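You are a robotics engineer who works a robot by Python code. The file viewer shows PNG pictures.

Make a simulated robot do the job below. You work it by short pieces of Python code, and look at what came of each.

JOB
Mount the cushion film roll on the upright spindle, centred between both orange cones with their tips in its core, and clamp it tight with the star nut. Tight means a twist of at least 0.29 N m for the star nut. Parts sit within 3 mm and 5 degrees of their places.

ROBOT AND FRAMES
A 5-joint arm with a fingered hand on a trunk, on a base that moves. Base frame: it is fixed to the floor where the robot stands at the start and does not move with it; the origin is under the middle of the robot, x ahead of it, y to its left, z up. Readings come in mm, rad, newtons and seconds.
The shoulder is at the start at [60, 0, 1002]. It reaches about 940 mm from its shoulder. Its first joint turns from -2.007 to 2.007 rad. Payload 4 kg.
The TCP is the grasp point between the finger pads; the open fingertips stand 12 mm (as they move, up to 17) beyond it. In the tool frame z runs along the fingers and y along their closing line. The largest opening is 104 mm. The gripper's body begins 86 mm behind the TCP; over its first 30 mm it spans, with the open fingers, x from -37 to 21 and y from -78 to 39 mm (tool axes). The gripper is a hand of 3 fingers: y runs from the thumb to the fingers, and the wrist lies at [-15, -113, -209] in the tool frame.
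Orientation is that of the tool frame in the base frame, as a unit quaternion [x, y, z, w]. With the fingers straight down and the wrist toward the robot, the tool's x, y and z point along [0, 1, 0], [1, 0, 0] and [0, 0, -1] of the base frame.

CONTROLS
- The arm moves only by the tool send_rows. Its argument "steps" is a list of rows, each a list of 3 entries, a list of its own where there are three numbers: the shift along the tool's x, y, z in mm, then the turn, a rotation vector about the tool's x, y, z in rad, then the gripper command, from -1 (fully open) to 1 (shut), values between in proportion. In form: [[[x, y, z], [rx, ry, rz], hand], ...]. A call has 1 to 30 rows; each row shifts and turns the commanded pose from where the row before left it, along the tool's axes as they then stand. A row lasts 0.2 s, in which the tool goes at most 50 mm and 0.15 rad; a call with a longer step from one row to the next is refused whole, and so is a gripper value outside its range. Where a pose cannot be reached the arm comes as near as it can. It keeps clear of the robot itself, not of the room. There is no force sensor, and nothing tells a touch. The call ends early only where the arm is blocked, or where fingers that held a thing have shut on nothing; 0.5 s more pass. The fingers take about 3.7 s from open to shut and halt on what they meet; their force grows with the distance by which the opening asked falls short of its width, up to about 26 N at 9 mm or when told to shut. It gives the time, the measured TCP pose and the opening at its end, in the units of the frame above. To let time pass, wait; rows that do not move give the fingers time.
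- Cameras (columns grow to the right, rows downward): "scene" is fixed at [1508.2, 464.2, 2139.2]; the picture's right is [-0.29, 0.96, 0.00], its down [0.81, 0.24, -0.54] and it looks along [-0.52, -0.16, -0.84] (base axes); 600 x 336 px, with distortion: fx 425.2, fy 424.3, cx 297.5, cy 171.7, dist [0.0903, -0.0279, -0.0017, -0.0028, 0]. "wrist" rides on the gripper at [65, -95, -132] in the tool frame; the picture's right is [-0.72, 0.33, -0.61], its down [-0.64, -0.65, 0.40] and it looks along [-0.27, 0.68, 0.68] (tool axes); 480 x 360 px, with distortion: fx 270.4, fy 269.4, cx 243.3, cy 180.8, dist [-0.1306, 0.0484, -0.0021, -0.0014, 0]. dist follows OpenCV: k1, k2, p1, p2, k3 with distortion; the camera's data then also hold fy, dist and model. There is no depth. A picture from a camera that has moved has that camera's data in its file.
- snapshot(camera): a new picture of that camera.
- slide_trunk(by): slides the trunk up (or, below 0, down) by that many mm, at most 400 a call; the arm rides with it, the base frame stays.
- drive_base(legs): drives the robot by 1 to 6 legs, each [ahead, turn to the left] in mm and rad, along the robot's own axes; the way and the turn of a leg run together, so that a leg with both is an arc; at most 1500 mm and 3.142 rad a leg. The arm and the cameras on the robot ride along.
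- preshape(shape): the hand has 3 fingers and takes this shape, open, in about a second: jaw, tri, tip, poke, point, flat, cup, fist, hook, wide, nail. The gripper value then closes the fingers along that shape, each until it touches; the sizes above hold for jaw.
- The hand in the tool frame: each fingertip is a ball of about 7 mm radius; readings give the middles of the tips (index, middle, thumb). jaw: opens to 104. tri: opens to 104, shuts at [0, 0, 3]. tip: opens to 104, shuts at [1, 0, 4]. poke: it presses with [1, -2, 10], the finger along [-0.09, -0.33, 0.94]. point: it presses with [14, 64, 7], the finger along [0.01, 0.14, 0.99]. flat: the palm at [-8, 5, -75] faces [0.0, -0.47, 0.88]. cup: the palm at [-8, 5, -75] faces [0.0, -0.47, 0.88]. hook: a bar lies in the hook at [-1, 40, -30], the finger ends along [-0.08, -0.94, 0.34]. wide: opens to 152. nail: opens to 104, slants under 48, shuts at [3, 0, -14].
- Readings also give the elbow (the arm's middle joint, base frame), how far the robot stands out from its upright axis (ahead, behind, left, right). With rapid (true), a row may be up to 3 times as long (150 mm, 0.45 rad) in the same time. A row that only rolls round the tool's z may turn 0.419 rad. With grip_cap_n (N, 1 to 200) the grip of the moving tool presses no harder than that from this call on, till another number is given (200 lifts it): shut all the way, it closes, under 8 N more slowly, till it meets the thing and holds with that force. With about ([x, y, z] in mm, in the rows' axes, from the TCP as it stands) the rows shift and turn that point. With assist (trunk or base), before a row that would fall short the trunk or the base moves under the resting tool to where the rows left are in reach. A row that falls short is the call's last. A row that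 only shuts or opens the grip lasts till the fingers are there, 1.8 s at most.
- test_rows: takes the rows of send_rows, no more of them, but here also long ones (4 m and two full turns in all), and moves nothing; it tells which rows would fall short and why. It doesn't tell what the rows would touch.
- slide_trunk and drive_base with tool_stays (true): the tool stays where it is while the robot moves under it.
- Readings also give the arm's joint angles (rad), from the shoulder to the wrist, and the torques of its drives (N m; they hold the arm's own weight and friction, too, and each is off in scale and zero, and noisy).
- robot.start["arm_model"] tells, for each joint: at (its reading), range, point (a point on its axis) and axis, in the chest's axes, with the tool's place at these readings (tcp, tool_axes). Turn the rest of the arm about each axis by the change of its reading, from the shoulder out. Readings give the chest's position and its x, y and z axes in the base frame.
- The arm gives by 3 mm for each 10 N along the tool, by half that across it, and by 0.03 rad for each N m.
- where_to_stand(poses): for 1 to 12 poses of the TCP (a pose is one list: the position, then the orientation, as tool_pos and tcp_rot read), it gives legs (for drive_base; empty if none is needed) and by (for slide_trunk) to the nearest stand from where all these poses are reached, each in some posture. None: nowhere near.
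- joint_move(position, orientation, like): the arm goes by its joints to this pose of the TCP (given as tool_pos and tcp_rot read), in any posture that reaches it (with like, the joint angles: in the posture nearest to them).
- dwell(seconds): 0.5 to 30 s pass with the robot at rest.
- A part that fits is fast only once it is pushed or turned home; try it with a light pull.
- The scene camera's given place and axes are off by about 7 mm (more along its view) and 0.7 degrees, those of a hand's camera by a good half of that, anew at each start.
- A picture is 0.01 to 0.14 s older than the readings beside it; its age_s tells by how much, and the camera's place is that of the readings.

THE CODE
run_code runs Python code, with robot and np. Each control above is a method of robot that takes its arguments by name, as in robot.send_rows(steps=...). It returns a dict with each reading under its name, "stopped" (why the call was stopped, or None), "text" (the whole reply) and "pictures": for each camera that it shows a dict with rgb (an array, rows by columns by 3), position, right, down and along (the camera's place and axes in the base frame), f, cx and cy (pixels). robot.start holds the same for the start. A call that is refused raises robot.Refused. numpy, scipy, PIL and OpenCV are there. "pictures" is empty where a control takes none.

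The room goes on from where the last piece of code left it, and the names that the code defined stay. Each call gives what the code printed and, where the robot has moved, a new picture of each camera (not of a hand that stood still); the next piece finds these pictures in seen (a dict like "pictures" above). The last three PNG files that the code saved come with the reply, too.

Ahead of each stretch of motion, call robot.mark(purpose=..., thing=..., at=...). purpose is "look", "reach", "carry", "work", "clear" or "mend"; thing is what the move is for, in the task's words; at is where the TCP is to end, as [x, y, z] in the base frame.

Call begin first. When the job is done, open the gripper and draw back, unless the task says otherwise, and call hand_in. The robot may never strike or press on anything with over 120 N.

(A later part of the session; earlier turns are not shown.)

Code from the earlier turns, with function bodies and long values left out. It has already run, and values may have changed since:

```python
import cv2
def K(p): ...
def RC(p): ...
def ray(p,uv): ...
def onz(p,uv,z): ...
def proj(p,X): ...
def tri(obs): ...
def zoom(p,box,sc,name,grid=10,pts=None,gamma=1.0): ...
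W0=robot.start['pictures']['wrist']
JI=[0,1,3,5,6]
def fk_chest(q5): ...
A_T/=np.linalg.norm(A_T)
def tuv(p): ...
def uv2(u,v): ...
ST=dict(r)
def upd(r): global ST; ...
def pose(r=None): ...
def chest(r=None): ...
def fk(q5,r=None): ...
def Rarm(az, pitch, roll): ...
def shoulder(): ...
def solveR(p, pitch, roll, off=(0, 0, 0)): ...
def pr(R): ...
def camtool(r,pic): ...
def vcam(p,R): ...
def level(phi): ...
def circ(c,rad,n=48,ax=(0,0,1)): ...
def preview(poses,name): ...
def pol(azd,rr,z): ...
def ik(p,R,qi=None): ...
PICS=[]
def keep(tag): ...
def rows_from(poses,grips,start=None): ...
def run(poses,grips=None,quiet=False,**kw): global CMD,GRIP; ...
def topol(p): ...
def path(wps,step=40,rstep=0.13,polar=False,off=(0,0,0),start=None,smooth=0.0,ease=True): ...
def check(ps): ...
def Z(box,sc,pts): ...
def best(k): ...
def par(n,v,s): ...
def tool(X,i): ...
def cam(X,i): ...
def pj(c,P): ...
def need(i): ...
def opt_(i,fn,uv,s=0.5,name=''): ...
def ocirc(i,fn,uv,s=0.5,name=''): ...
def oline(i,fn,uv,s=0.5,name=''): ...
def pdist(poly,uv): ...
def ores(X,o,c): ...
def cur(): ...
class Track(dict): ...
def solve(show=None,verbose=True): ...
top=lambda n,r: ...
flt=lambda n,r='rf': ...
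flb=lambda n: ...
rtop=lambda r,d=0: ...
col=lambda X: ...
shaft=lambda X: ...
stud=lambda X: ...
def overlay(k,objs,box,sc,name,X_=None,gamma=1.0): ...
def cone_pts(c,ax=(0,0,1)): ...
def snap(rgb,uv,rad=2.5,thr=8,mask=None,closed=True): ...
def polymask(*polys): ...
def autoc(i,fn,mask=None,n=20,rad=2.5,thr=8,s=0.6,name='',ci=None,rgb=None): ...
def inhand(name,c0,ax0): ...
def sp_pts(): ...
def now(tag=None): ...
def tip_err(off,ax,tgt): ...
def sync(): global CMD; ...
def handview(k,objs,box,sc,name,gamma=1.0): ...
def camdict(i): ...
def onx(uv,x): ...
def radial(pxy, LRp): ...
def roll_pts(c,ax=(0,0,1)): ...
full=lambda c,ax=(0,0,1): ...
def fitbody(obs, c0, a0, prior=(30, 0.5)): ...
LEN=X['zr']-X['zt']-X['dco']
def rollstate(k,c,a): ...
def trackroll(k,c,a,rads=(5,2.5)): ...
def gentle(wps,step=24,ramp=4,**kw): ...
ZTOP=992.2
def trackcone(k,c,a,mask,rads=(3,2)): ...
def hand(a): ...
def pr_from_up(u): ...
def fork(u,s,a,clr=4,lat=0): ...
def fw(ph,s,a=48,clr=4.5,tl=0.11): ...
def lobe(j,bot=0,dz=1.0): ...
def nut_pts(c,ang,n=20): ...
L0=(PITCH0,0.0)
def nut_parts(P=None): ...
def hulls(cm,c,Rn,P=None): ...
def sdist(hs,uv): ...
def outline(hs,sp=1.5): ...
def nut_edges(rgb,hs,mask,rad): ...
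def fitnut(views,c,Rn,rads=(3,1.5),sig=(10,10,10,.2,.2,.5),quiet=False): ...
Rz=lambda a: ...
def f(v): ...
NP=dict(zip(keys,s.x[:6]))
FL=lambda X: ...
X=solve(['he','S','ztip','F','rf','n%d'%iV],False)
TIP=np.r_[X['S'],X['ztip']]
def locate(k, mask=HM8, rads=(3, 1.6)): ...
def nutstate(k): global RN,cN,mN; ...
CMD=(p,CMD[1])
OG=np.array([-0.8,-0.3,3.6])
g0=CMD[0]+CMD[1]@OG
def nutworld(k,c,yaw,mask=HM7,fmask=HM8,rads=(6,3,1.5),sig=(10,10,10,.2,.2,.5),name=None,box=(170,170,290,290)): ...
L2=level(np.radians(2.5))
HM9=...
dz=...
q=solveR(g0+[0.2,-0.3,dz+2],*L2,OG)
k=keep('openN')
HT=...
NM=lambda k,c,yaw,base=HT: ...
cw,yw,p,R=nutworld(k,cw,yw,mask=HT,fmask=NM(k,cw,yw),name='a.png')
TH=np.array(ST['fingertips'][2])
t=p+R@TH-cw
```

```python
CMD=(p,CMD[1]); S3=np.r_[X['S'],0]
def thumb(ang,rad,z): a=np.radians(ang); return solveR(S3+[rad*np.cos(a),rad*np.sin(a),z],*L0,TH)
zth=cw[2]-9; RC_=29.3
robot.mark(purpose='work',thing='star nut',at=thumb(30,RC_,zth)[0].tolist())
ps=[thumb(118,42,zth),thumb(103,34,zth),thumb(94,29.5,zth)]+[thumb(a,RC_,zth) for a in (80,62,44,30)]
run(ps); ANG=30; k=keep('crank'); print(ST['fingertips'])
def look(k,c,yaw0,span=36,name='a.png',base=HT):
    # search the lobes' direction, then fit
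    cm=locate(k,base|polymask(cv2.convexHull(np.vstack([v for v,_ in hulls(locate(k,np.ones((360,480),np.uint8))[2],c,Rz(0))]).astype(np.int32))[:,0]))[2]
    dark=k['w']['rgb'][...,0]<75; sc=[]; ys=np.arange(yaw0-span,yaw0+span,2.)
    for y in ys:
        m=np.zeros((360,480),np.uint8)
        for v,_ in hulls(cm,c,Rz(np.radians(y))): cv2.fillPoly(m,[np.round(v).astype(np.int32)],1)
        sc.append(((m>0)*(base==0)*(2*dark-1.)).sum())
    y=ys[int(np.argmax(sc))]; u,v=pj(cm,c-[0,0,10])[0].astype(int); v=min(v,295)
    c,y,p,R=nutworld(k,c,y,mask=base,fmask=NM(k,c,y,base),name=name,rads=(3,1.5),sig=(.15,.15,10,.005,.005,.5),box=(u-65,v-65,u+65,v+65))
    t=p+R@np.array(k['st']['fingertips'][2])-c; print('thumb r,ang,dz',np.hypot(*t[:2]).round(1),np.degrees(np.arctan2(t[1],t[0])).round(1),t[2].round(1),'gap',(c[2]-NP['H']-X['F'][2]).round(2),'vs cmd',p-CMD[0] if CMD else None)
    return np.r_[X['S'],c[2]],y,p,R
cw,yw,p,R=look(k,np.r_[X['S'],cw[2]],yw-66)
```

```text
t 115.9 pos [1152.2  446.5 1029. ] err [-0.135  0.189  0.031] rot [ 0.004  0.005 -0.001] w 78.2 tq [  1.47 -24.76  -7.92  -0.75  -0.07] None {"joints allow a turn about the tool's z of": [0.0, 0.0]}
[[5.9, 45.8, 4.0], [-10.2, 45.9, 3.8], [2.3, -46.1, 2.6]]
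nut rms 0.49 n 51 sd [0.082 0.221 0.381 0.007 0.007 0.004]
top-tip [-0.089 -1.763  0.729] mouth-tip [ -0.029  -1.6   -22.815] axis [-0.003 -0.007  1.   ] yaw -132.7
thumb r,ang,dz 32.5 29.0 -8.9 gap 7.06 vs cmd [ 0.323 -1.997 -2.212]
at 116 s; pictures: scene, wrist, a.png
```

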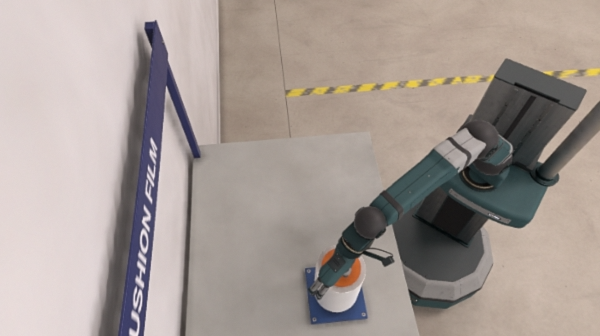

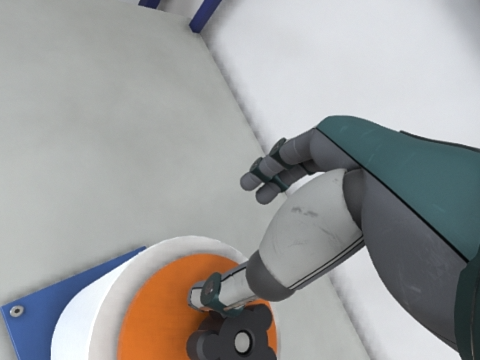

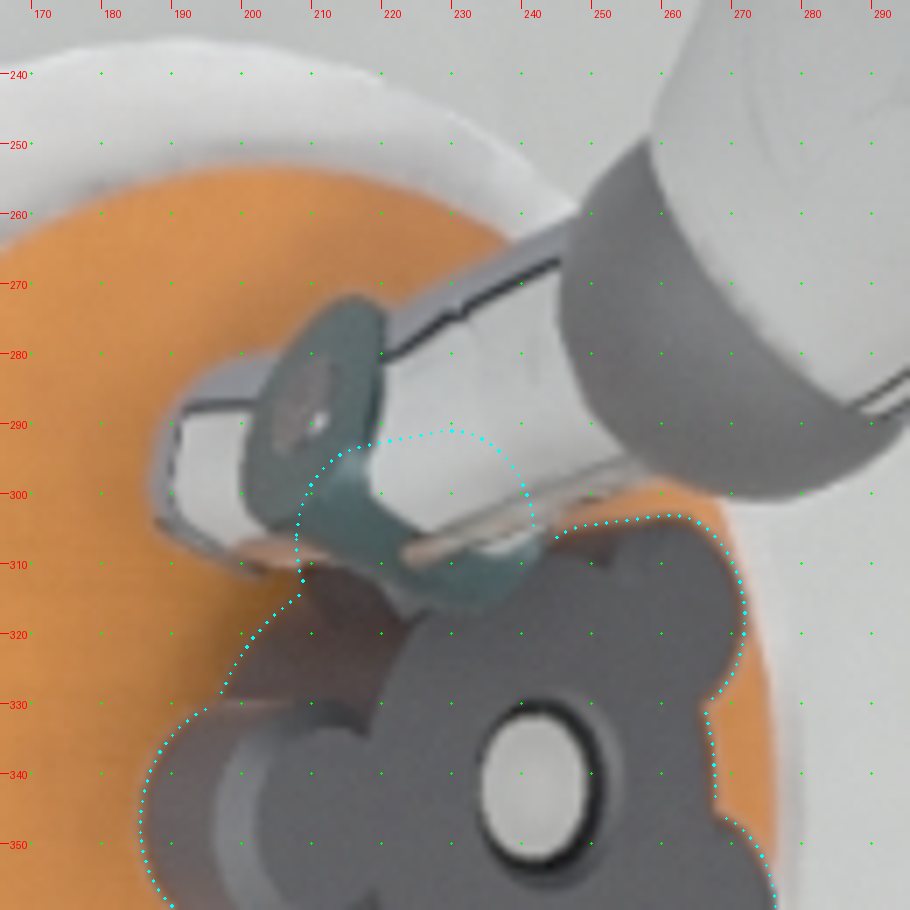

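```python
RC_=27.5
def crank(a1,step=22,dzturn=1.75):
    global ANG,zth
    n=int(np.ceil((ANG-a1)/step)); A=np.linspace(ANG,a1,n+1)[1:]
    ps=[thumb(a,RC_,zth+(a-ANG)/360*dzturn) for a in A]; zth+=(a1-ANG)/360*dzturn; ANG=a1
    r=run(ps); print(ST['fingertips']); return keep('crank')
k=crank(-100); 
if ST['stopped'] is None and abs(ST['fingertips'][2][0])<4 and abs(ST['joint torques'][0])<4:
    k=crank(-215); cw,yw,p,R=look(k,np.r_[X['S'],TIP[2]+1],yw-250)
```

```text
t 117.6 pos [1118.1  401.6 1027.2] err [-1.687  0.06  -1.137] rot [-0.     0.    -0.002] w 78.6 tq [ -0.01 -24.53  -7.29  -0.2   -0.01] None {"joints allow a turn about the tool's z of": [0.0, 0.0]}
[[5.9, 45.8, 4.0], [-10.2, 45.9, 3.8], [-3.1, -45.6, 2.8]]
t 119.5 pos [1101.5  447.3 1028.4] err [-1.612  1.603  0.622] rot [-0.004 -0.002  0.003] w 79.7 tq [ -1.03 -20.74  -8.22  -0.53   0.21] None {"joints allow a turn about the tool's z of": [0.0, 0.0]}
[[5.9, 45.8, 4.0], [-10.2, 45.9, 3.8], [0.3, -49.4, 2.7]]
nut rms 0.13 n 102 sd [0.084 0.131 0.242 0.004 0.005 0.003]
top-tip [-0.422  0.017  0.934] mouth-tip [ -0.455  -0.007 -22.61 ] axis [0.001 0.001 1.   ] yaw -23.0
thumb r,ang,dz 30.3 145.5 -7.2 gap 7.26 vs cmd [-1.561 -0.079  1.289]
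at 119 s; pictures: scene, wrist, a.png
```

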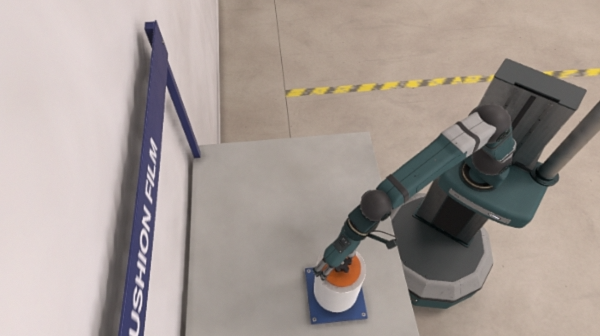

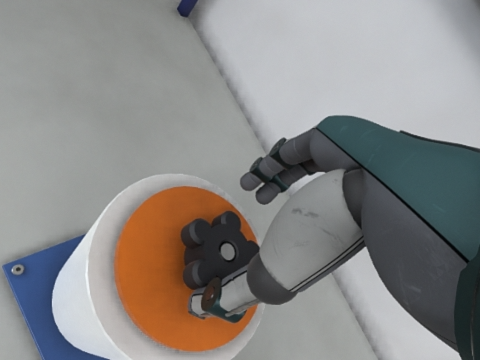

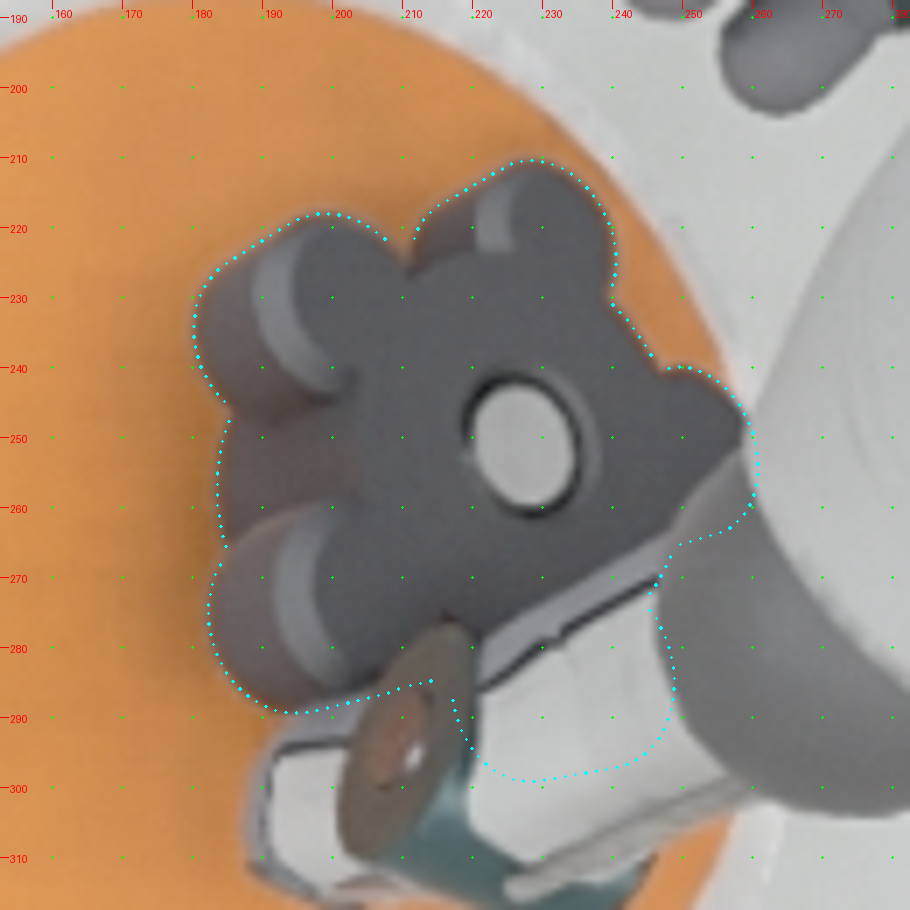

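```python
RC_=27.3; zth-=0.7
k=crank(ANG-720,24); cw,yw,p,R=look(k,cw-[0,0,3.6],yw)
gap=cw[2]-NP['H']-X['F'][2]
if ST['stopped'] is None and 2.6<gap<5:
    k=crank(ANG-360,24); cw,yw,p,R=look(k,cw-[0,0,1.8],yw,name='b.png')
```

```text
t 126.0 pos [1100.5  446.6 1023.6] err [-2.781  1.012  0.022] rot [-0.002  0.004  0.003] w 80.6 tq [ -1.29 -21.26  -8.92  -0.83   0.29] None {"joints allow a turn about the tool's z of": [0.0, 0.0]}
[[5.9, 45.8, 4.0], [-10.2, 45.9, 3.8], [1.3, -52.4, 2.9]]
nut rms 0.26 n 108 sd [0.077 0.142 0.265 0.004 0.005 0.003]
top-tip [-0.295 -1.123 -2.615] mouth-tip [ -0.376  -1.1   -26.159] axis [ 0.003 -0.001  1.   ] yaw -0.3
thumb r,ang,dz 35.0 143.3 -9.0 gap 3.71 vs cmd [-2.985 -0.064  0.072]
t 129.4 pos [1101.   447.1 1021.2] err [-2.284  1.508 -0.628] rot [-0.003  0.001  0.003] w 79.7 tq [ -1.83 -21.74  -8.01  -0.58   0.3 ] None {"joints allow a turn about the tool's z of": [0.0, 0.0]}
[[5.9, 45.8, 4.0], [-10.2, 45.9, 3.8], [-0.3, -50.4, 3.1]]
nut rms 0.15 n 104 sd [0.098 0.169 0.302 0.004 0.005 0.003]
top-tip [-0.412  0.305 -4.309] mouth-tip [ -0.428   0.301 -27.854] axis [0.001 0.    1.   ] yaw -20.3
thumb r,ang,dz 31.5 145.9 -7.9 gap 2.02 vs cmd [-1.658  0.631  1.674]
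at 129 s; pictures: scene, wrist, a.png, b.png
```

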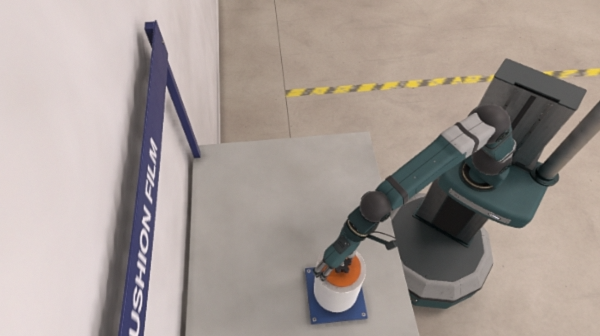

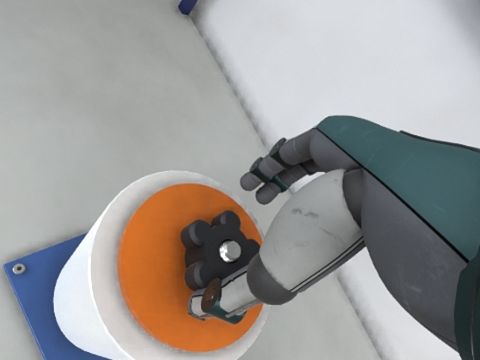

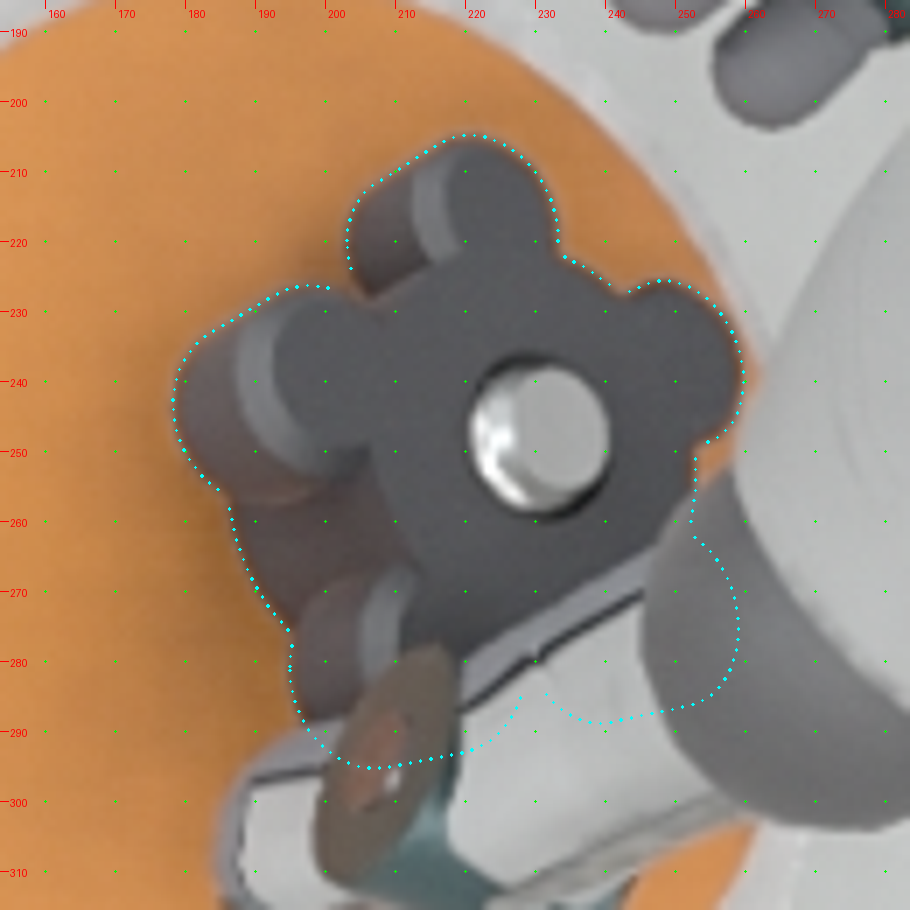

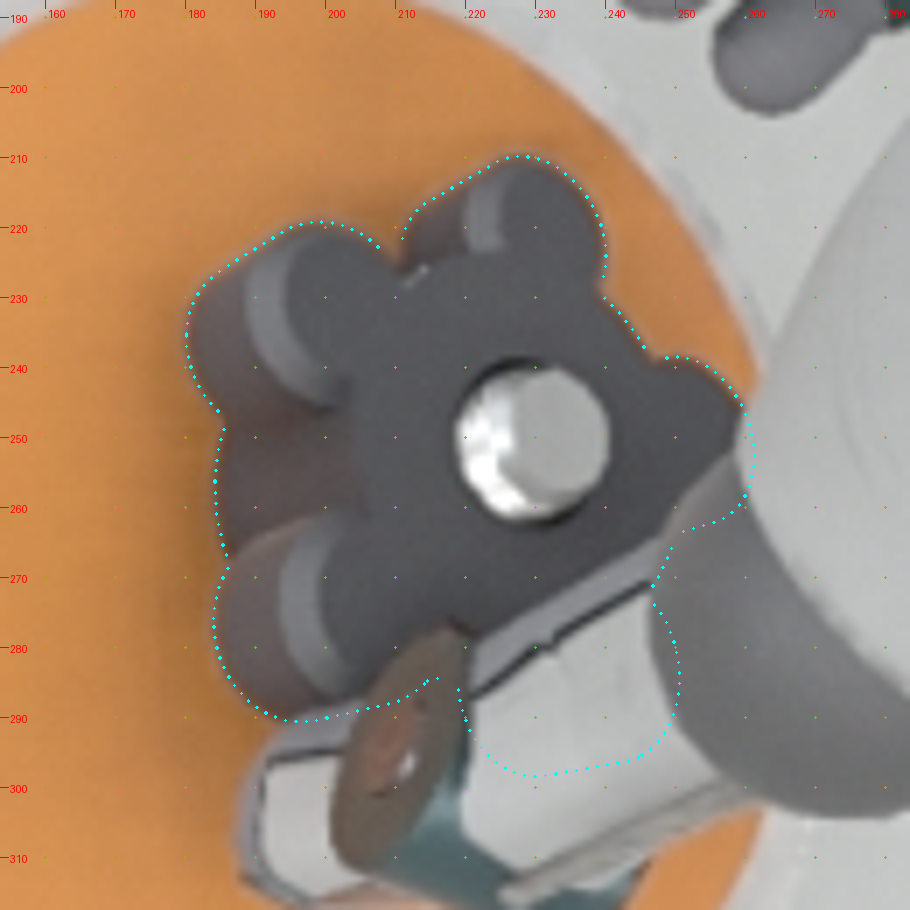

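```python
RC_=26.8
k=crank(ANG-360,22); cw,yw,p,R=look(k,cw-[0,0,1.7],yw)
```

```text
t 133.3 pos [1101.6  445.6 1022.1] err [-2.096  0.292  2.022] rot [-0.003  0.001  0.002] w 78.6 tq [ -1.57 -21.77  -8.86  -0.75   0.32] None {"joints allow a turn about the tool's z of": [0.0, 0.0]}
[[5.9, 45.8, 4.0], [-10.2, 45.9, 3.8], [-0.3, -51.4, 2.0]]
nut rms 0.18 n 103 sd [0.091 0.188 0.345 0.004 0.007 0.003]
top-tip [-0.038 -0.614 -5.927] mouth-tip [ -0.313  -0.467 -29.469] axis [ 0.012 -0.006  1.   ] yaw -20.1
thumb r,ang,dz 31.8 144.9 -6.5 gap 0.4 vs cmd [-0.794 -0.056  1.682]
at 133 s; pictures: scene, wrist, a.png
```

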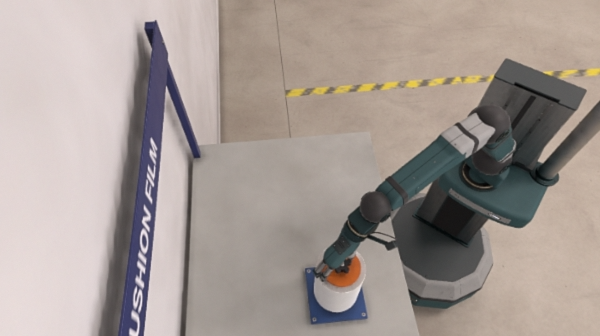

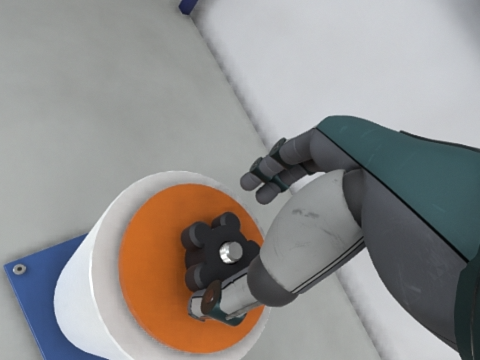

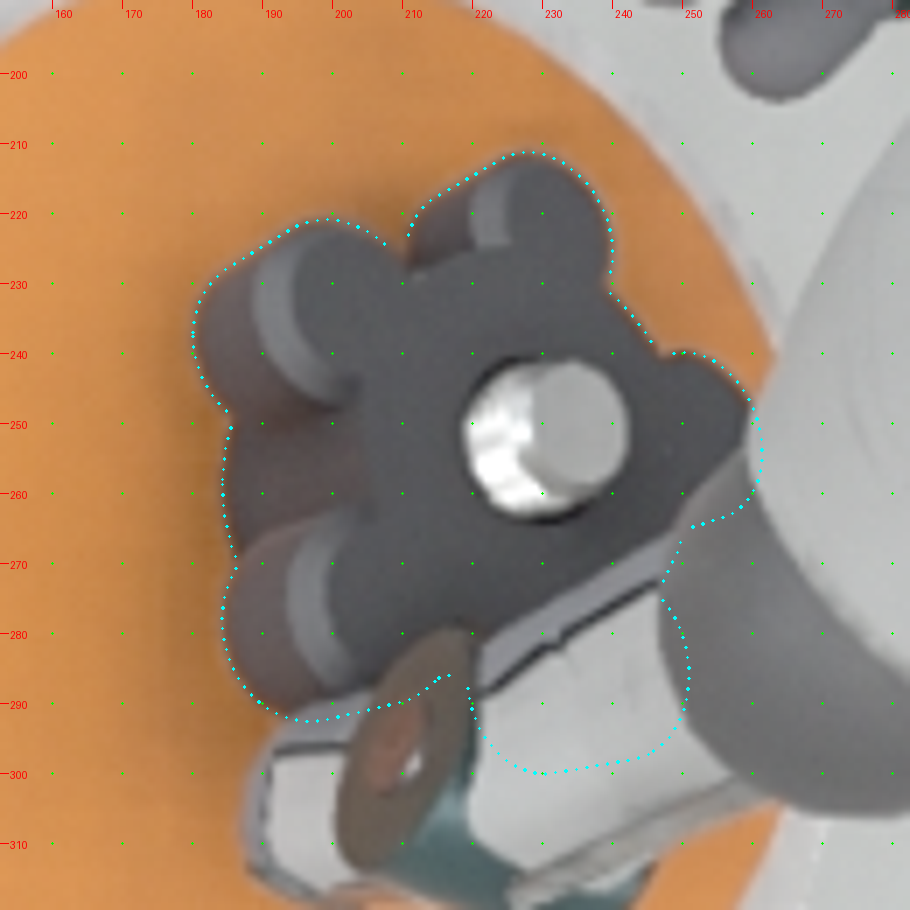

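```python
zth-=0.8
k=crank(ANG-72,15); cw,yw,p,R=look(k,cw-[0,0,0.35],yw-66)
```

```text
t 134.8 pos [1132.2  459.8 1020.4] err [-2.541  2.586  1.472] rot [ 0.001  0.003 -0.001] w 77.2 tq [  0.16 -23.07  -8.68  -1.03   0.15] None {"joints allow a turn about the tool's z of": [0.0, 0.0]}
[[5.9, 45.8, 4.0], [-10.2, 45.9, 3.8], [1.1, -47.4, 2.4]]
nut rms 0.13 n 75 sd [0.06  0.15  0.236 0.005 0.005 0.003]
top-tip [-0.334  0.012 -6.214] mouth-tip [ -0.275   0.037 -29.758] axis [-0.002 -0.001  1.   ] yaw -93.1
thumb r,ang,dz 29.7 76.9 -7.9 gap 0.11 vs cmd [-2.222  2.184  1.8  ]
at 135 s; pictures: scene, wrist, a.png
```

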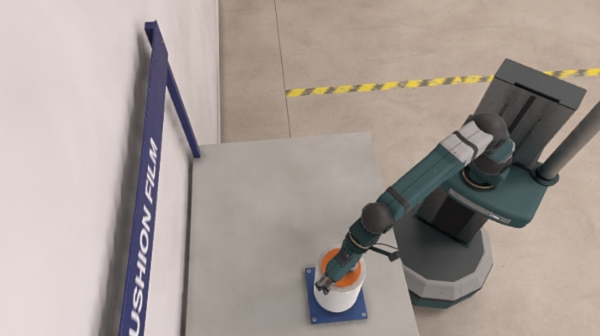

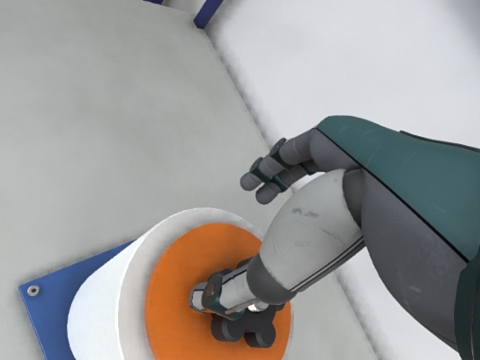

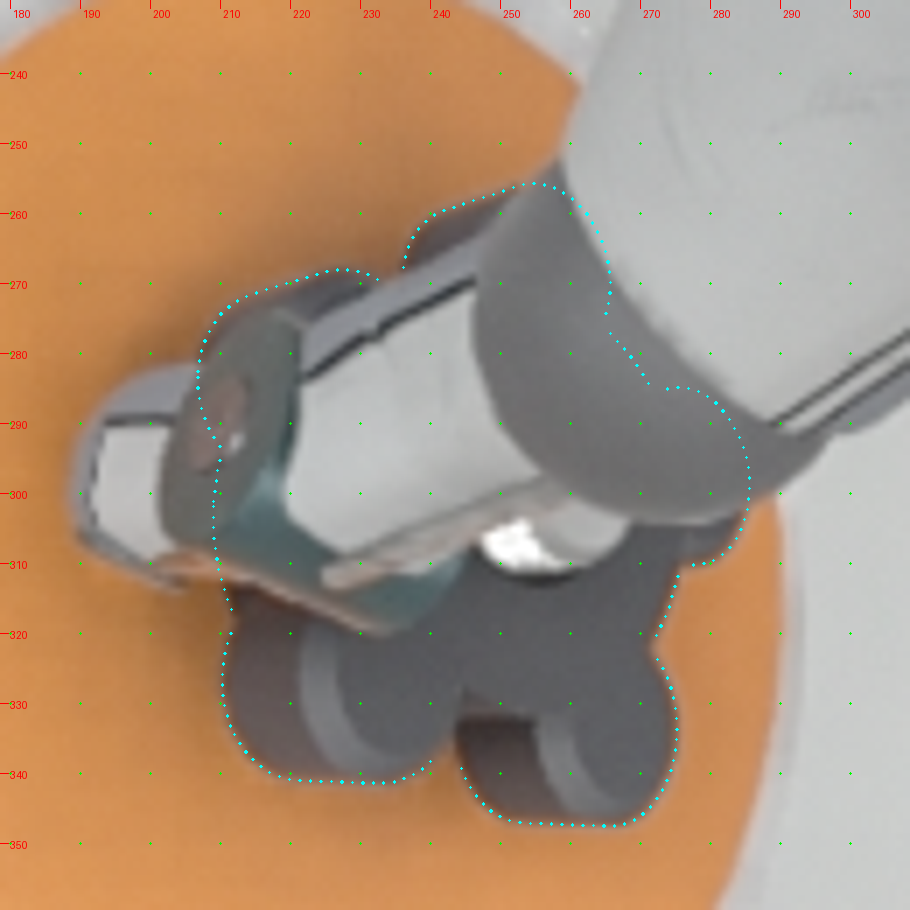

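```python
RC_=26.3
k=crank(ANG-40,12); cw,yw,p,R=look(k,cw-[0,0,0.1],yw-30)
```

```text
t 136.2 pos [1145.4  449.1 1019.2] err [-3.521  3.248  0.467] rot [ 0.004  0.005 -0.004] w 78.7 tq [  2.25 -23.84  -9.54  -1.9   -0.16] None {"joints allow a turn about the tool's z of": [0.0, 0.0]}
[[5.9, 45.8, 4.0], [-10.2, 45.9, 3.8], [2.0, -50.1, 2.4]]
nut rms 0.14 n 64 sd [0.081 0.142 0.258 0.006 0.005 0.003]
top-tip [-0.249  0.043 -6.675] mouth-tip [ -0.227   0.081 -30.219] axis [-0.001 -0.002  1.   ] yaw -121.5
thumb r,ang,dz 27.6 47.9 -8.0 gap -0.35 vs cmd [-3.027  2.68   1.208]
at 136 s; pictures: scene, wrist, a.png
```

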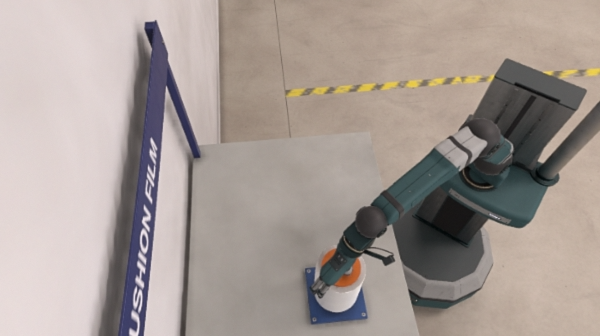

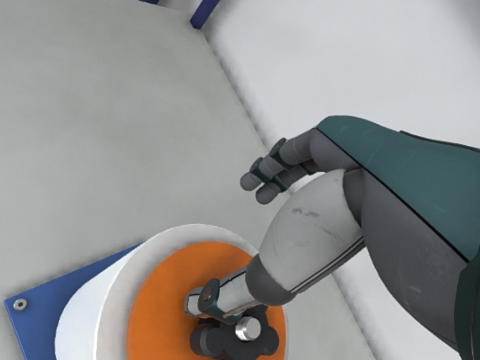

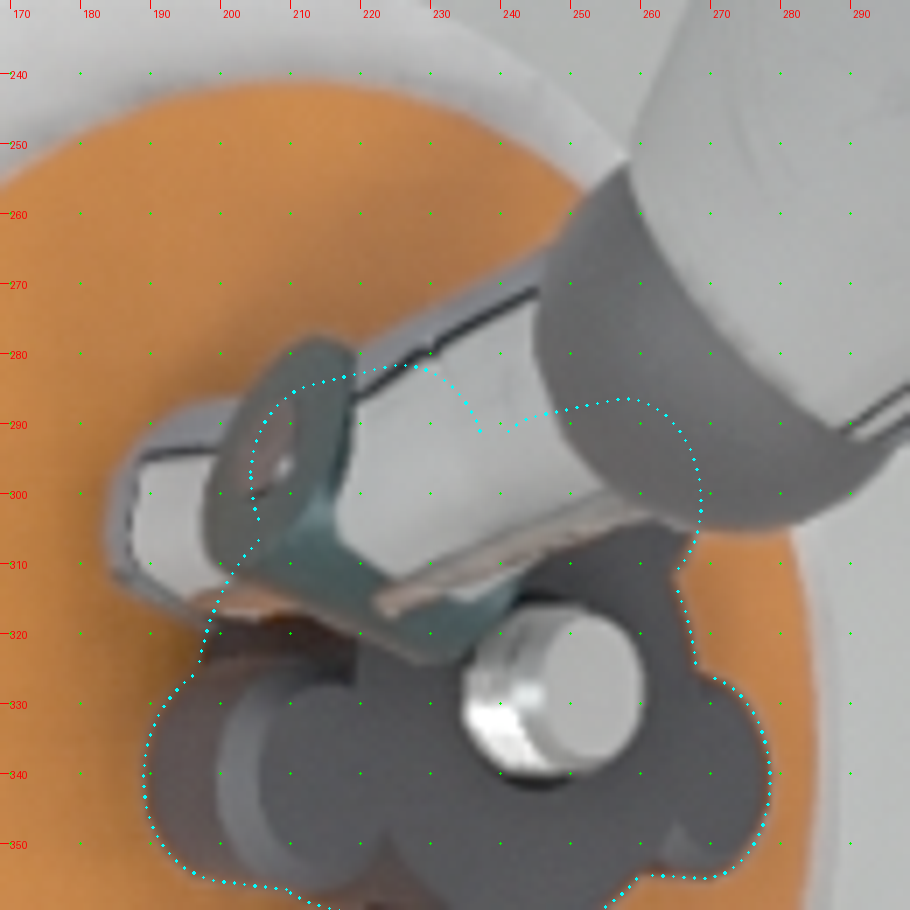

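```python
free=[k for k in PICS if k['tag'] in ('sp1','sp2','roll1','preA','atA','relA','preR','atR','relR','outR','nut2','preB','atB','outB','preN','atN','openN')]+[dict(st=robot.start)]
def feats(st):
    q=np.array(st['joint angles'])[JI]; a,b,c=q[1],q[1]+q[2],q[1]+q[2]+q[3]
    h=[1,np.sin(c),np.cos(c)*np.cos(q[4]),np.cos(c)*np.sin(q[4])]
    return [[1],[1,np.sin(c),np.sin(b),np.cos(b),np.sin(a),np.cos(a)],[1,np.sin(c),np.sin(b),np.cos(b)],h,[1,np.sin(c)*np.sin(q[4]),np.sin(c)*np.cos(q[4])]]
G=[]
for j in range(5):
    A=np.array([feats(k['st'])[j] for k in free]); y=np.array([k['st']['joint torques'][JI[j]] for k in free]); c_=np.linalg.lstsq(A,y,rcond=1e-3)[0]; G.append(c_); print(j,c_,np.std(A@c_-y))
G[0][0]=-0.1
def force(st,P):
    q=np.array(st['joint angles'])[JI]; p,R,pts=fk(q,st); a=R@A_T; n=np.cross([0,0,1],a);n/=np.linalg.norm(n)
    J=np.array([np.cross(ax,P-pt)/1000 for ax,pt in zip([[0,0,-1],n,n,n,a],pts)])
    t=np.array(st['joint torques'])[JI]-[np.dot(f,g) for f,g in zip(feats(st),G)]; w=1/np.array([.5,.9,.5,.1,.08])
    F=np.linalg.lstsq(J*w[:,None],t*w,rcond=None)[0]; return F,J@F-t
def twist(k,c,yaw,p,R):
    t=p+R@np.array(k['st']['fingertips'][2]); L=[c+NP['R']*np.array([np.cos(a),np.sin(a),0]) for a in np.radians(yaw+72*np.arange(5))]
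    l=min(L,key=lambda l:np.linalg.norm((l-t)[:2])); n=np.r_[(l-t)[:2],0]; dist=np.linalg.norm(n); n/=dist; P=np.r_[(l-n*NP['r'])[:2],t[2]]
    F,res=force(k['st'],P); T=-np.cross(P-c,F)[2]/1000
    print('F',F,'dir',np.degrees(np.arctan2(F[1],F[0])).round(0),'normal',np.degrees(np.arctan2(n[1],n[0])).round(0),'dist',dist.round(1),'TWIST',T.round(3),'res',res); return T
twist(PICS[-1],cw,yw,p,R)
for k_,y_ in ((PICS[-2],-93.1),(PICS[-3],-20.1),(PICS[-4],-20.3)): twist(k_,cw,y_,*best(k_))
```

```text
0 [0.056] 0.32388650656642437
1 [ -1.944  -0.377  -9.83    2.348 -21.722  -0.289] 0.3820058079407014
2 [-1.356 -1.497 -6.24  -0.397] 0.16168760929300713
3 [-0.182 -0.659 -0.057  0.085] 0.04270766637201978
4 [ 0.037 -0.115  0.019] 0.038262574767797285
F [ 3.049 -6.828 -0.265] dir -66.0 normal -89.0 dist 12.8 TWIST 0.173 res [ 0.051  0.438 -0.247  0.013  0.011]
F [ 1.852 -1.217  0.33 ] dir -33.0 normal -64.0 dist 14.6 TWIST 0.053 res [-0.302  0.344 -0.228  0.006 -0.068]
F [2.406 1.719 0.903] dir 36.0 normal -6.0 dist 15.0 TWIST 0.074 res [-0.205 -0.293  0.135 -0.013 -0.043]
F [ 2.083  2.292 -0.013] dir 48.0 normal -4.0 dist 14.8 TWIST 0.079 res [-0.101  0.285 -0.174  0.007 -0.021]
at 136 s; pictures: none, as the robot has not moved
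```

```python
HT2=polymask([(182,312),(186,286),(214,271),(226,274),(256,252),(263,250),(272,222),(300,182),(254,204),(238,182),(280,135),(325,115),(480,148),(480,360),(285,308),(262,308),(236,328),(200,322)])
for it in range(2):
    k=crank(ANG-15,8); cw,yw,p,R=look(k,cw,yw-6,span=20,base=HT2); T=twist(k,cw,yw,p,R)
    if T>0.42 or T<0.15: break
```

```text
t 137.1 pos [1147.6  442.1 1019.4] err [-4.12   2.659  0.739] rot [ 0.004  0.002 -0.006] w 79.5 tq [  8.06 -24.3  -10.81  -2.64  -0.75] None {"joints allow a turn about the tool's z of": [0.0, 0.0]}
[[5.9, 45.8, 4.0], [-10.2, 45.9, 3.8], [4.0, -51.1, 3.3]]
nut rms 0.43 n 49 sd [0.092 0.244 0.481 0.007 0.01  0.004]
top-tip [ 0.132 -1.508 -7.746] mouth-tip [  0.226  -1.277 -31.289] axis [-0.004 -0.01   1.   ] yaw -132.6
thumb r,ang,dz 26.9 37.6 -9.0 gap -1.42 vs cmd [-3.259  0.992  0.205]
F [  0.324 -15.723   0.406] dir -89.0 normal -99.0 dist 11.1 TWIST 0.333 res [-0.202  0.112 -0.088 -0.    -0.042]
t 137.9 pos [1147.   436.7 1020. ] err [-5.749  4.307  1.412] rot [ 0.007 -0.001 -0.017] w 79.0 tq [ 15.83 -22.89 -11.54  -3.27  -1.63] None {"joints allow a turn about the tool's z of": [0.0, 0.0]}
[[5.9, 45.8, 4.0], [-10.2, 45.9, 3.8], [6.3, -49.9, 2.8]]
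nut rms 0.32 n 55 sd [0.079 0.142 0.298 0.005 0.006 0.003]
top-tip [ 0.152 -1.085 -7.702] mouth-tip [  0.183  -1.064 -31.247] axis [-0.001 -0.001  1.   ] yaw -145.6
thumb r,ang,dz 26.5 25.3 -8.1 gap -1.37 vs cmd [-4.716  1.491  0.689]
F [ -4.549 -27.57   -0.976] dir -99.0 normal -111.0 dist 11.5 TWIST 0.598 res [-0.021 -0.651  0.372 -0.019 -0.005]
at 138 s; pictures: scene, wrist, a.png
```

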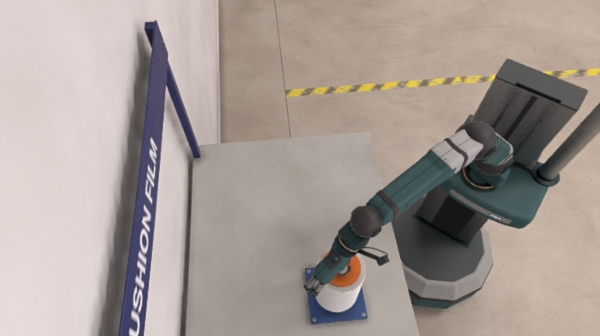

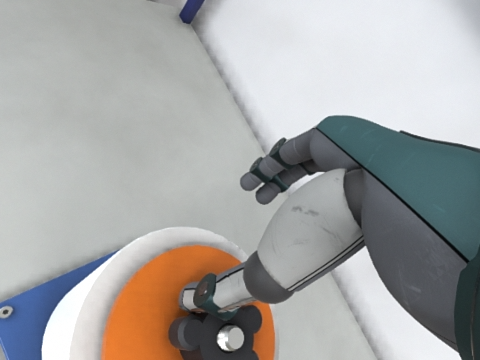

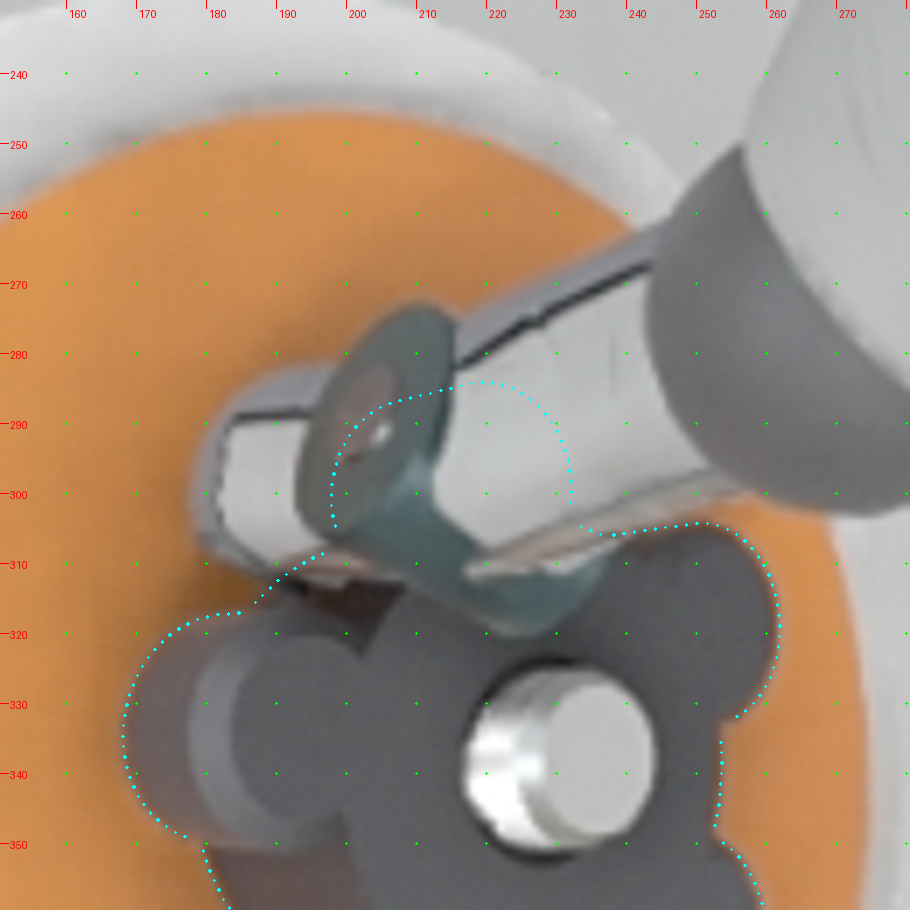

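```python
endp=pol(-37,490,1100)
robot.mark(purpose='clear',thing='star nut',at=endp.tolist())
ps=[thumb(18,27,zth),thumb(32,31,zth+2),thumb(36,34,zth+18)]
ps+=path([(pol(-37,640,1062),*L0),(pol(-37,590,1074),*L0)],start=ps[-1],step=30,ease=False)
run(ps); k=keep('doneN'); print(ST['fingertips'])
cw2,yw2,p,R=look(k,np.r_[X['S'],TIP[2]-6.5],yw,name='a.png',base=HT)
```

```text
t 140.3 pos [1066.1  483.7 1074.1] err [-0.803  0.379  0.1  ] rot [0.002 0.001 0.001] w 79.6 tq [  0.06 -18.58  -8.22  -0.55   0.11] None {"joints allow a turn about the tool's z of": [0.0, 0.0]}
[[5.9, 45.8, 4.0], [-10.2, 45.9, 3.8], [0.0, -46.7, 1.9]]
nut rms 0.33 n 121 sd [0.113 0.213 0.326 0.005 0.005 0.004]
top-tip [ 1.145 -1.348 -8.142] mouth-tip [  1.159  -1.279 -31.687] axis [-0.001 -0.003  1.   ] yaw -151.6
thumb r,ang,dz 79.9 137.9 47.6 gap -1.81 vs cmd [ 0.142 -0.615 -0.158]
at 140 s; pictures: scene, wrist, a.png
```

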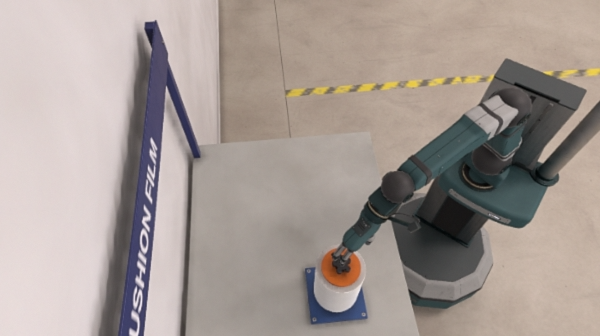

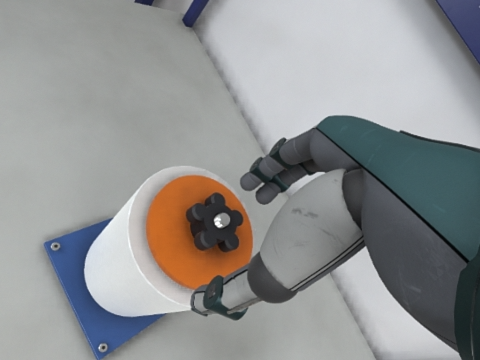

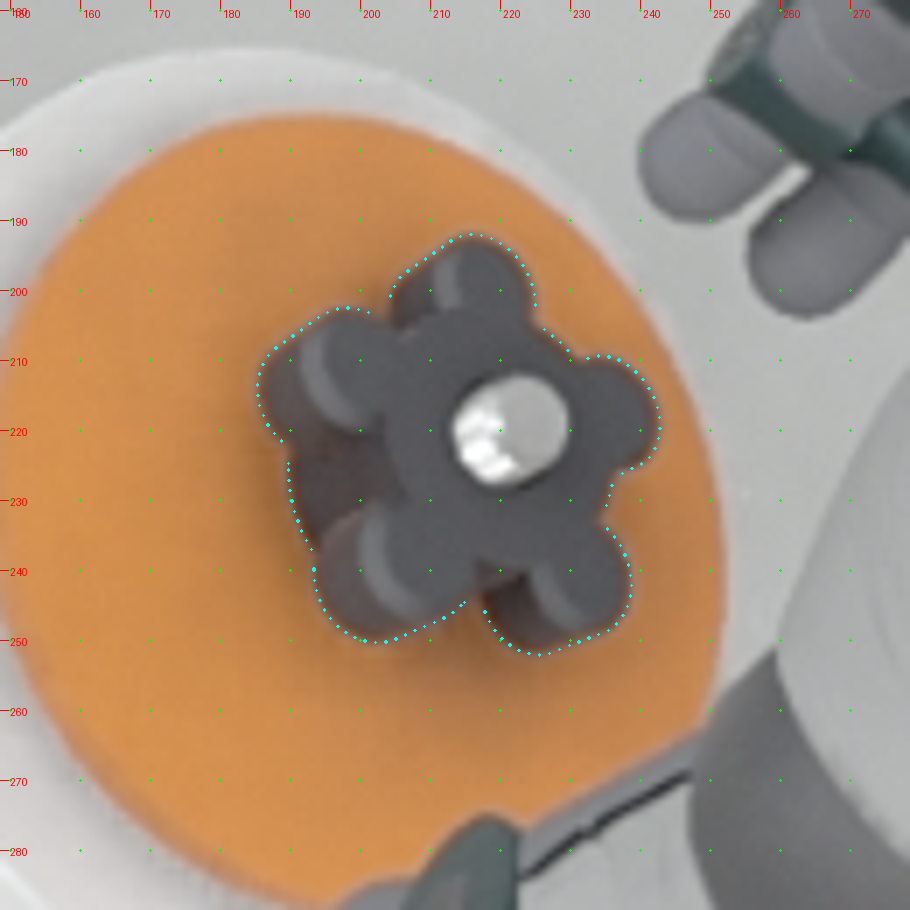

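```python
import os,glob
fs=sorted(glob.glob('*.png'),key=os.path.getmtime); print(fs[-10:])
k=PICS[-1]; p,R=best(k); t,M,_=cam(X,'t'); cm=(p+R@t,R@M,W0)
overlay(k,[circ(X['F'],55,72),circ(np.r_[X['S'],ZTOP],X['rr'],90),circ(np.r_[X['S'],ZTOP-LEN],X['rr'],90)]+sp_pts()[:1],(70,150,280,330),6,'a.png')
```

```text
['c.png', 'b.png', 'a.png']
at 140 s; pictures: a.png
```

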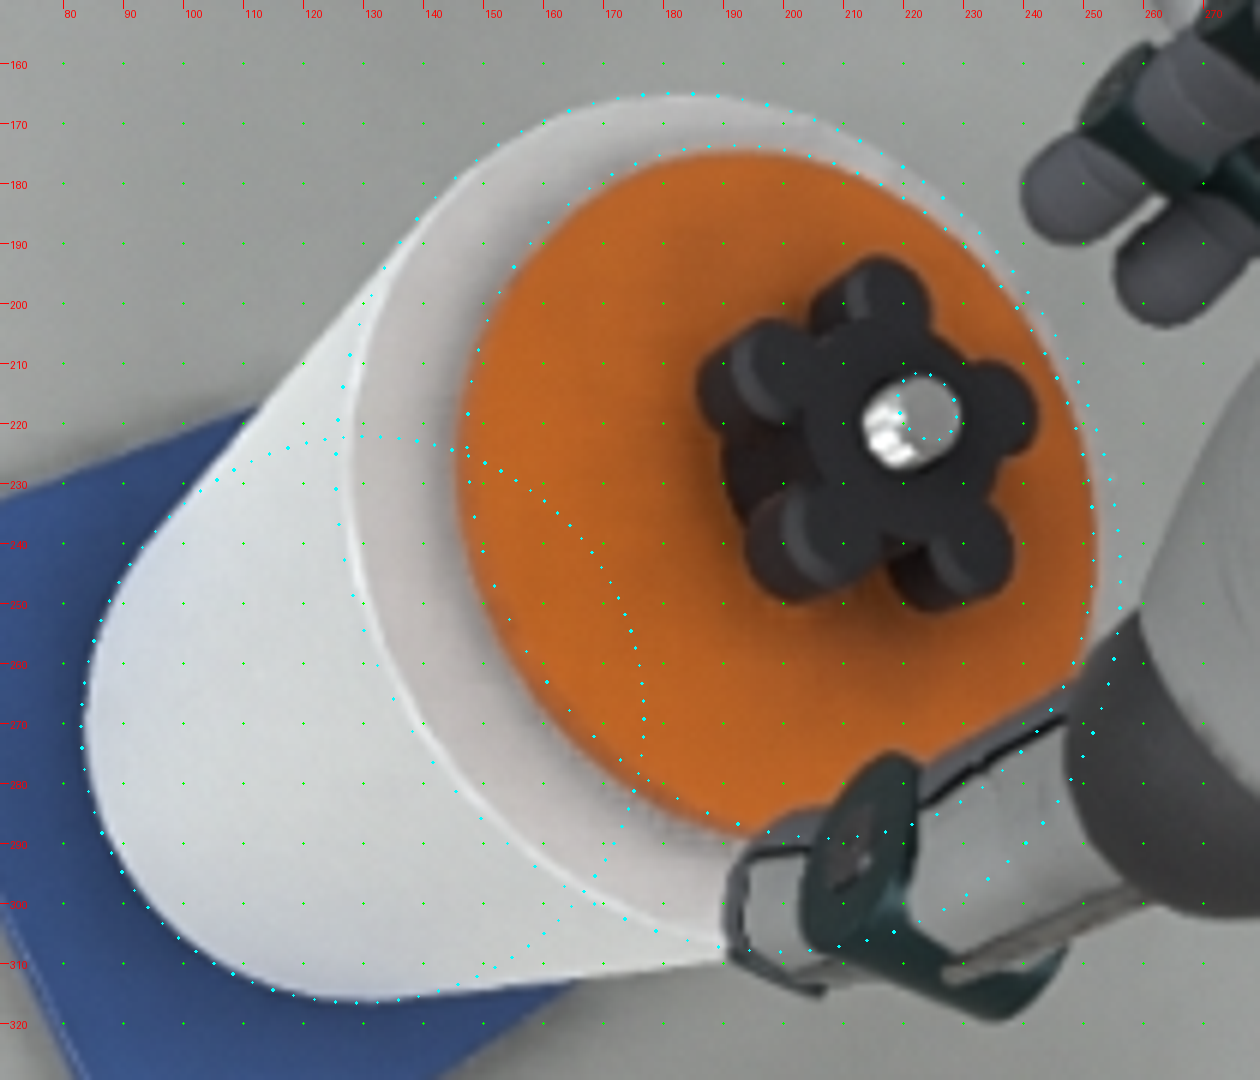

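```python
sync(); cw=np.r_[X['S'],TIP[2]-6.6]; zth=cw[2]-8.5; yw=yw2
robot.mark(purpose='work',thing='star nut',at=thumb(72,26.3,zth)[0].tolist())
g=lambda a,r_,z:S3+[r_*np.cos(np.radians(a)),r_*np.sin(np.radians(a)),z]
ps=path([(g(104,42,zth+16),*L0),(g(102,35,zth+1),*L0),(g(98,28,zth),*L0)],off=TH,step=16,smooth=0.2)
ps+=[thumb(a,26.5,zth) for a in (90,82,75)]; ps+=[ps[-1]]*6
run(ps); ANG=75; RC_=26.5; k=keep('check'); print(ST['fingertips'])
c_,yw,p,R=look(k,cw,yw,span=20,base=HT2); T=twist(k,cw,yw,p,R)
```

```text
t 144.0 pos [1132.5  460.2 1020.2] err [-1.265  3.017 -0.335] rot [ 0.005  0.003 -0.001] w 78.3 tq [ -1.57 -23.76 -11.21  -2.43   0.47] None {"joints allow a turn about the tool's z of": [0.0, 0.0]}
[[5.9, 45.8, 4.0], [-10.2, 45.9, 3.8], [-1.3, -50.1, 2.1]]
nut rms 0.11 n 83 sd [0.054 0.136 0.222 0.005 0.005 0.003]
top-tip [-0.056 -0.162 -6.77 ] mouth-tip [ -0.046  -0.102 -30.315] axis [-0.    -0.003  1.   ] yaw -152.3
thumb r,ang,dz 29.0 85.1 -6.6 gap -0.44 vs cmd [-1.657  2.318  0.454]
F [ 8.695 -2.326  2.079] dir -15.0 normal -59.0 dist 12.5 TWIST 0.226 res [-0.425  0.045 -0.064 -0.004 -0.092]
at 144 s; pictures: scene, wrist, a.png
```

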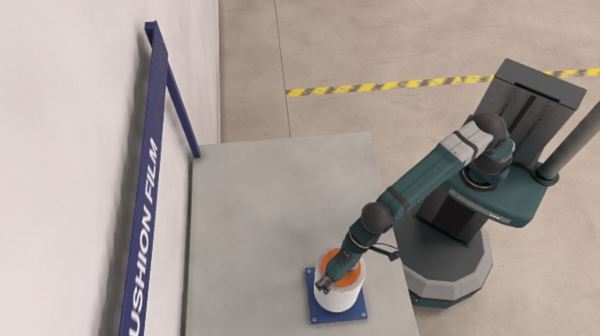

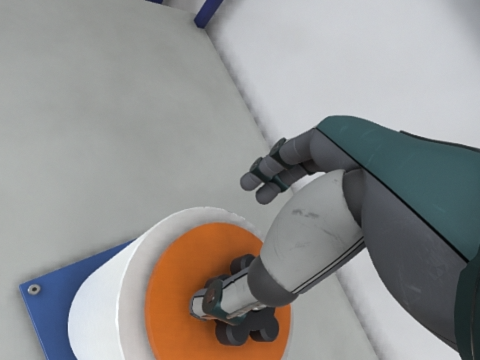

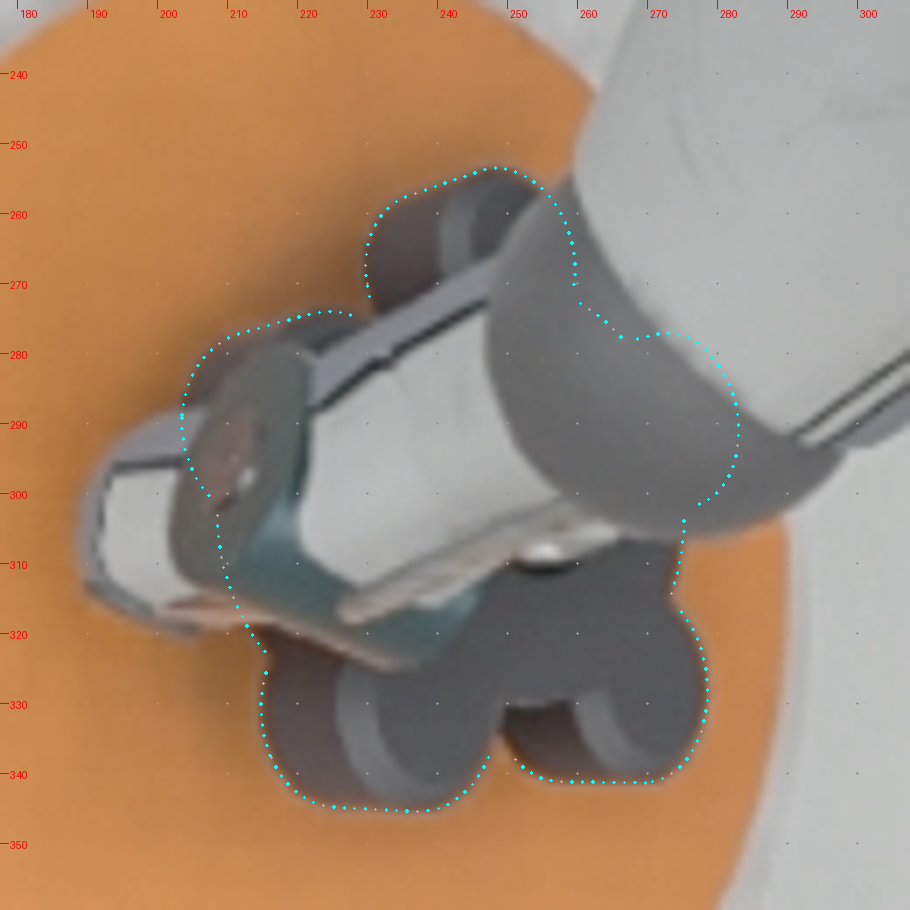

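```python
tc=CMD[0]+CMD[1]@TH
for it in range(3):
    dv=3.5*np.array([np.cos(np.radians(-40)),np.sin(np.radians(-40)),0]); 
    ps=[solveR(tc+dv/2,*L0,TH)]+[solveR(tc+dv,*L0,TH)]*7; tc=tc+dv
    run(ps); k=keep('check'); print(ST['fingertips'])
    c_,yw,p,R=look(k,cw,yw,span=16,base=HT2); T=twist(k,cw,yw,p,R)
    if T>0.43 or T<0.2: break
```

```text
t 146.1 pos [1140.8  449.8 1021.8] err [ 4.431 -5.028  1.265] rot [ 0.005 -0.006 -0.014] w 80.8 tq [ 12.44 -22.55  -2.54   3.03  -1.99] None {"joints allow a turn about the tool's z of": [0.0, 0.0]}
[[5.9, 45.8, 4.0], [-10.2, 45.9, 3.8], [6.3, -39.9, 4.7]]
nut rms 0.51 n 52 sd [0.143 0.234 0.385 0.007 0.007 0.006]
top-tip [ 0.274 -1.864 -8.118] mouth-tip [  0.413  -1.863 -31.662] axis [-0.006 -0.     1.   ] yaw -148.6
thumb r,ang,dz 32.6 38.8 -8.6 gap -1.79 vs cmd [ 5.783 -5.983 -0.057]
F [-25.867  -8.02   -2.544] dir -163.0 normal -180.0 dist 17.9 TWIST -0.355 res [ 0.742  0.852 -0.401  0.036  0.155]
at 146 s; pictures: scene, wrist, a.png
```

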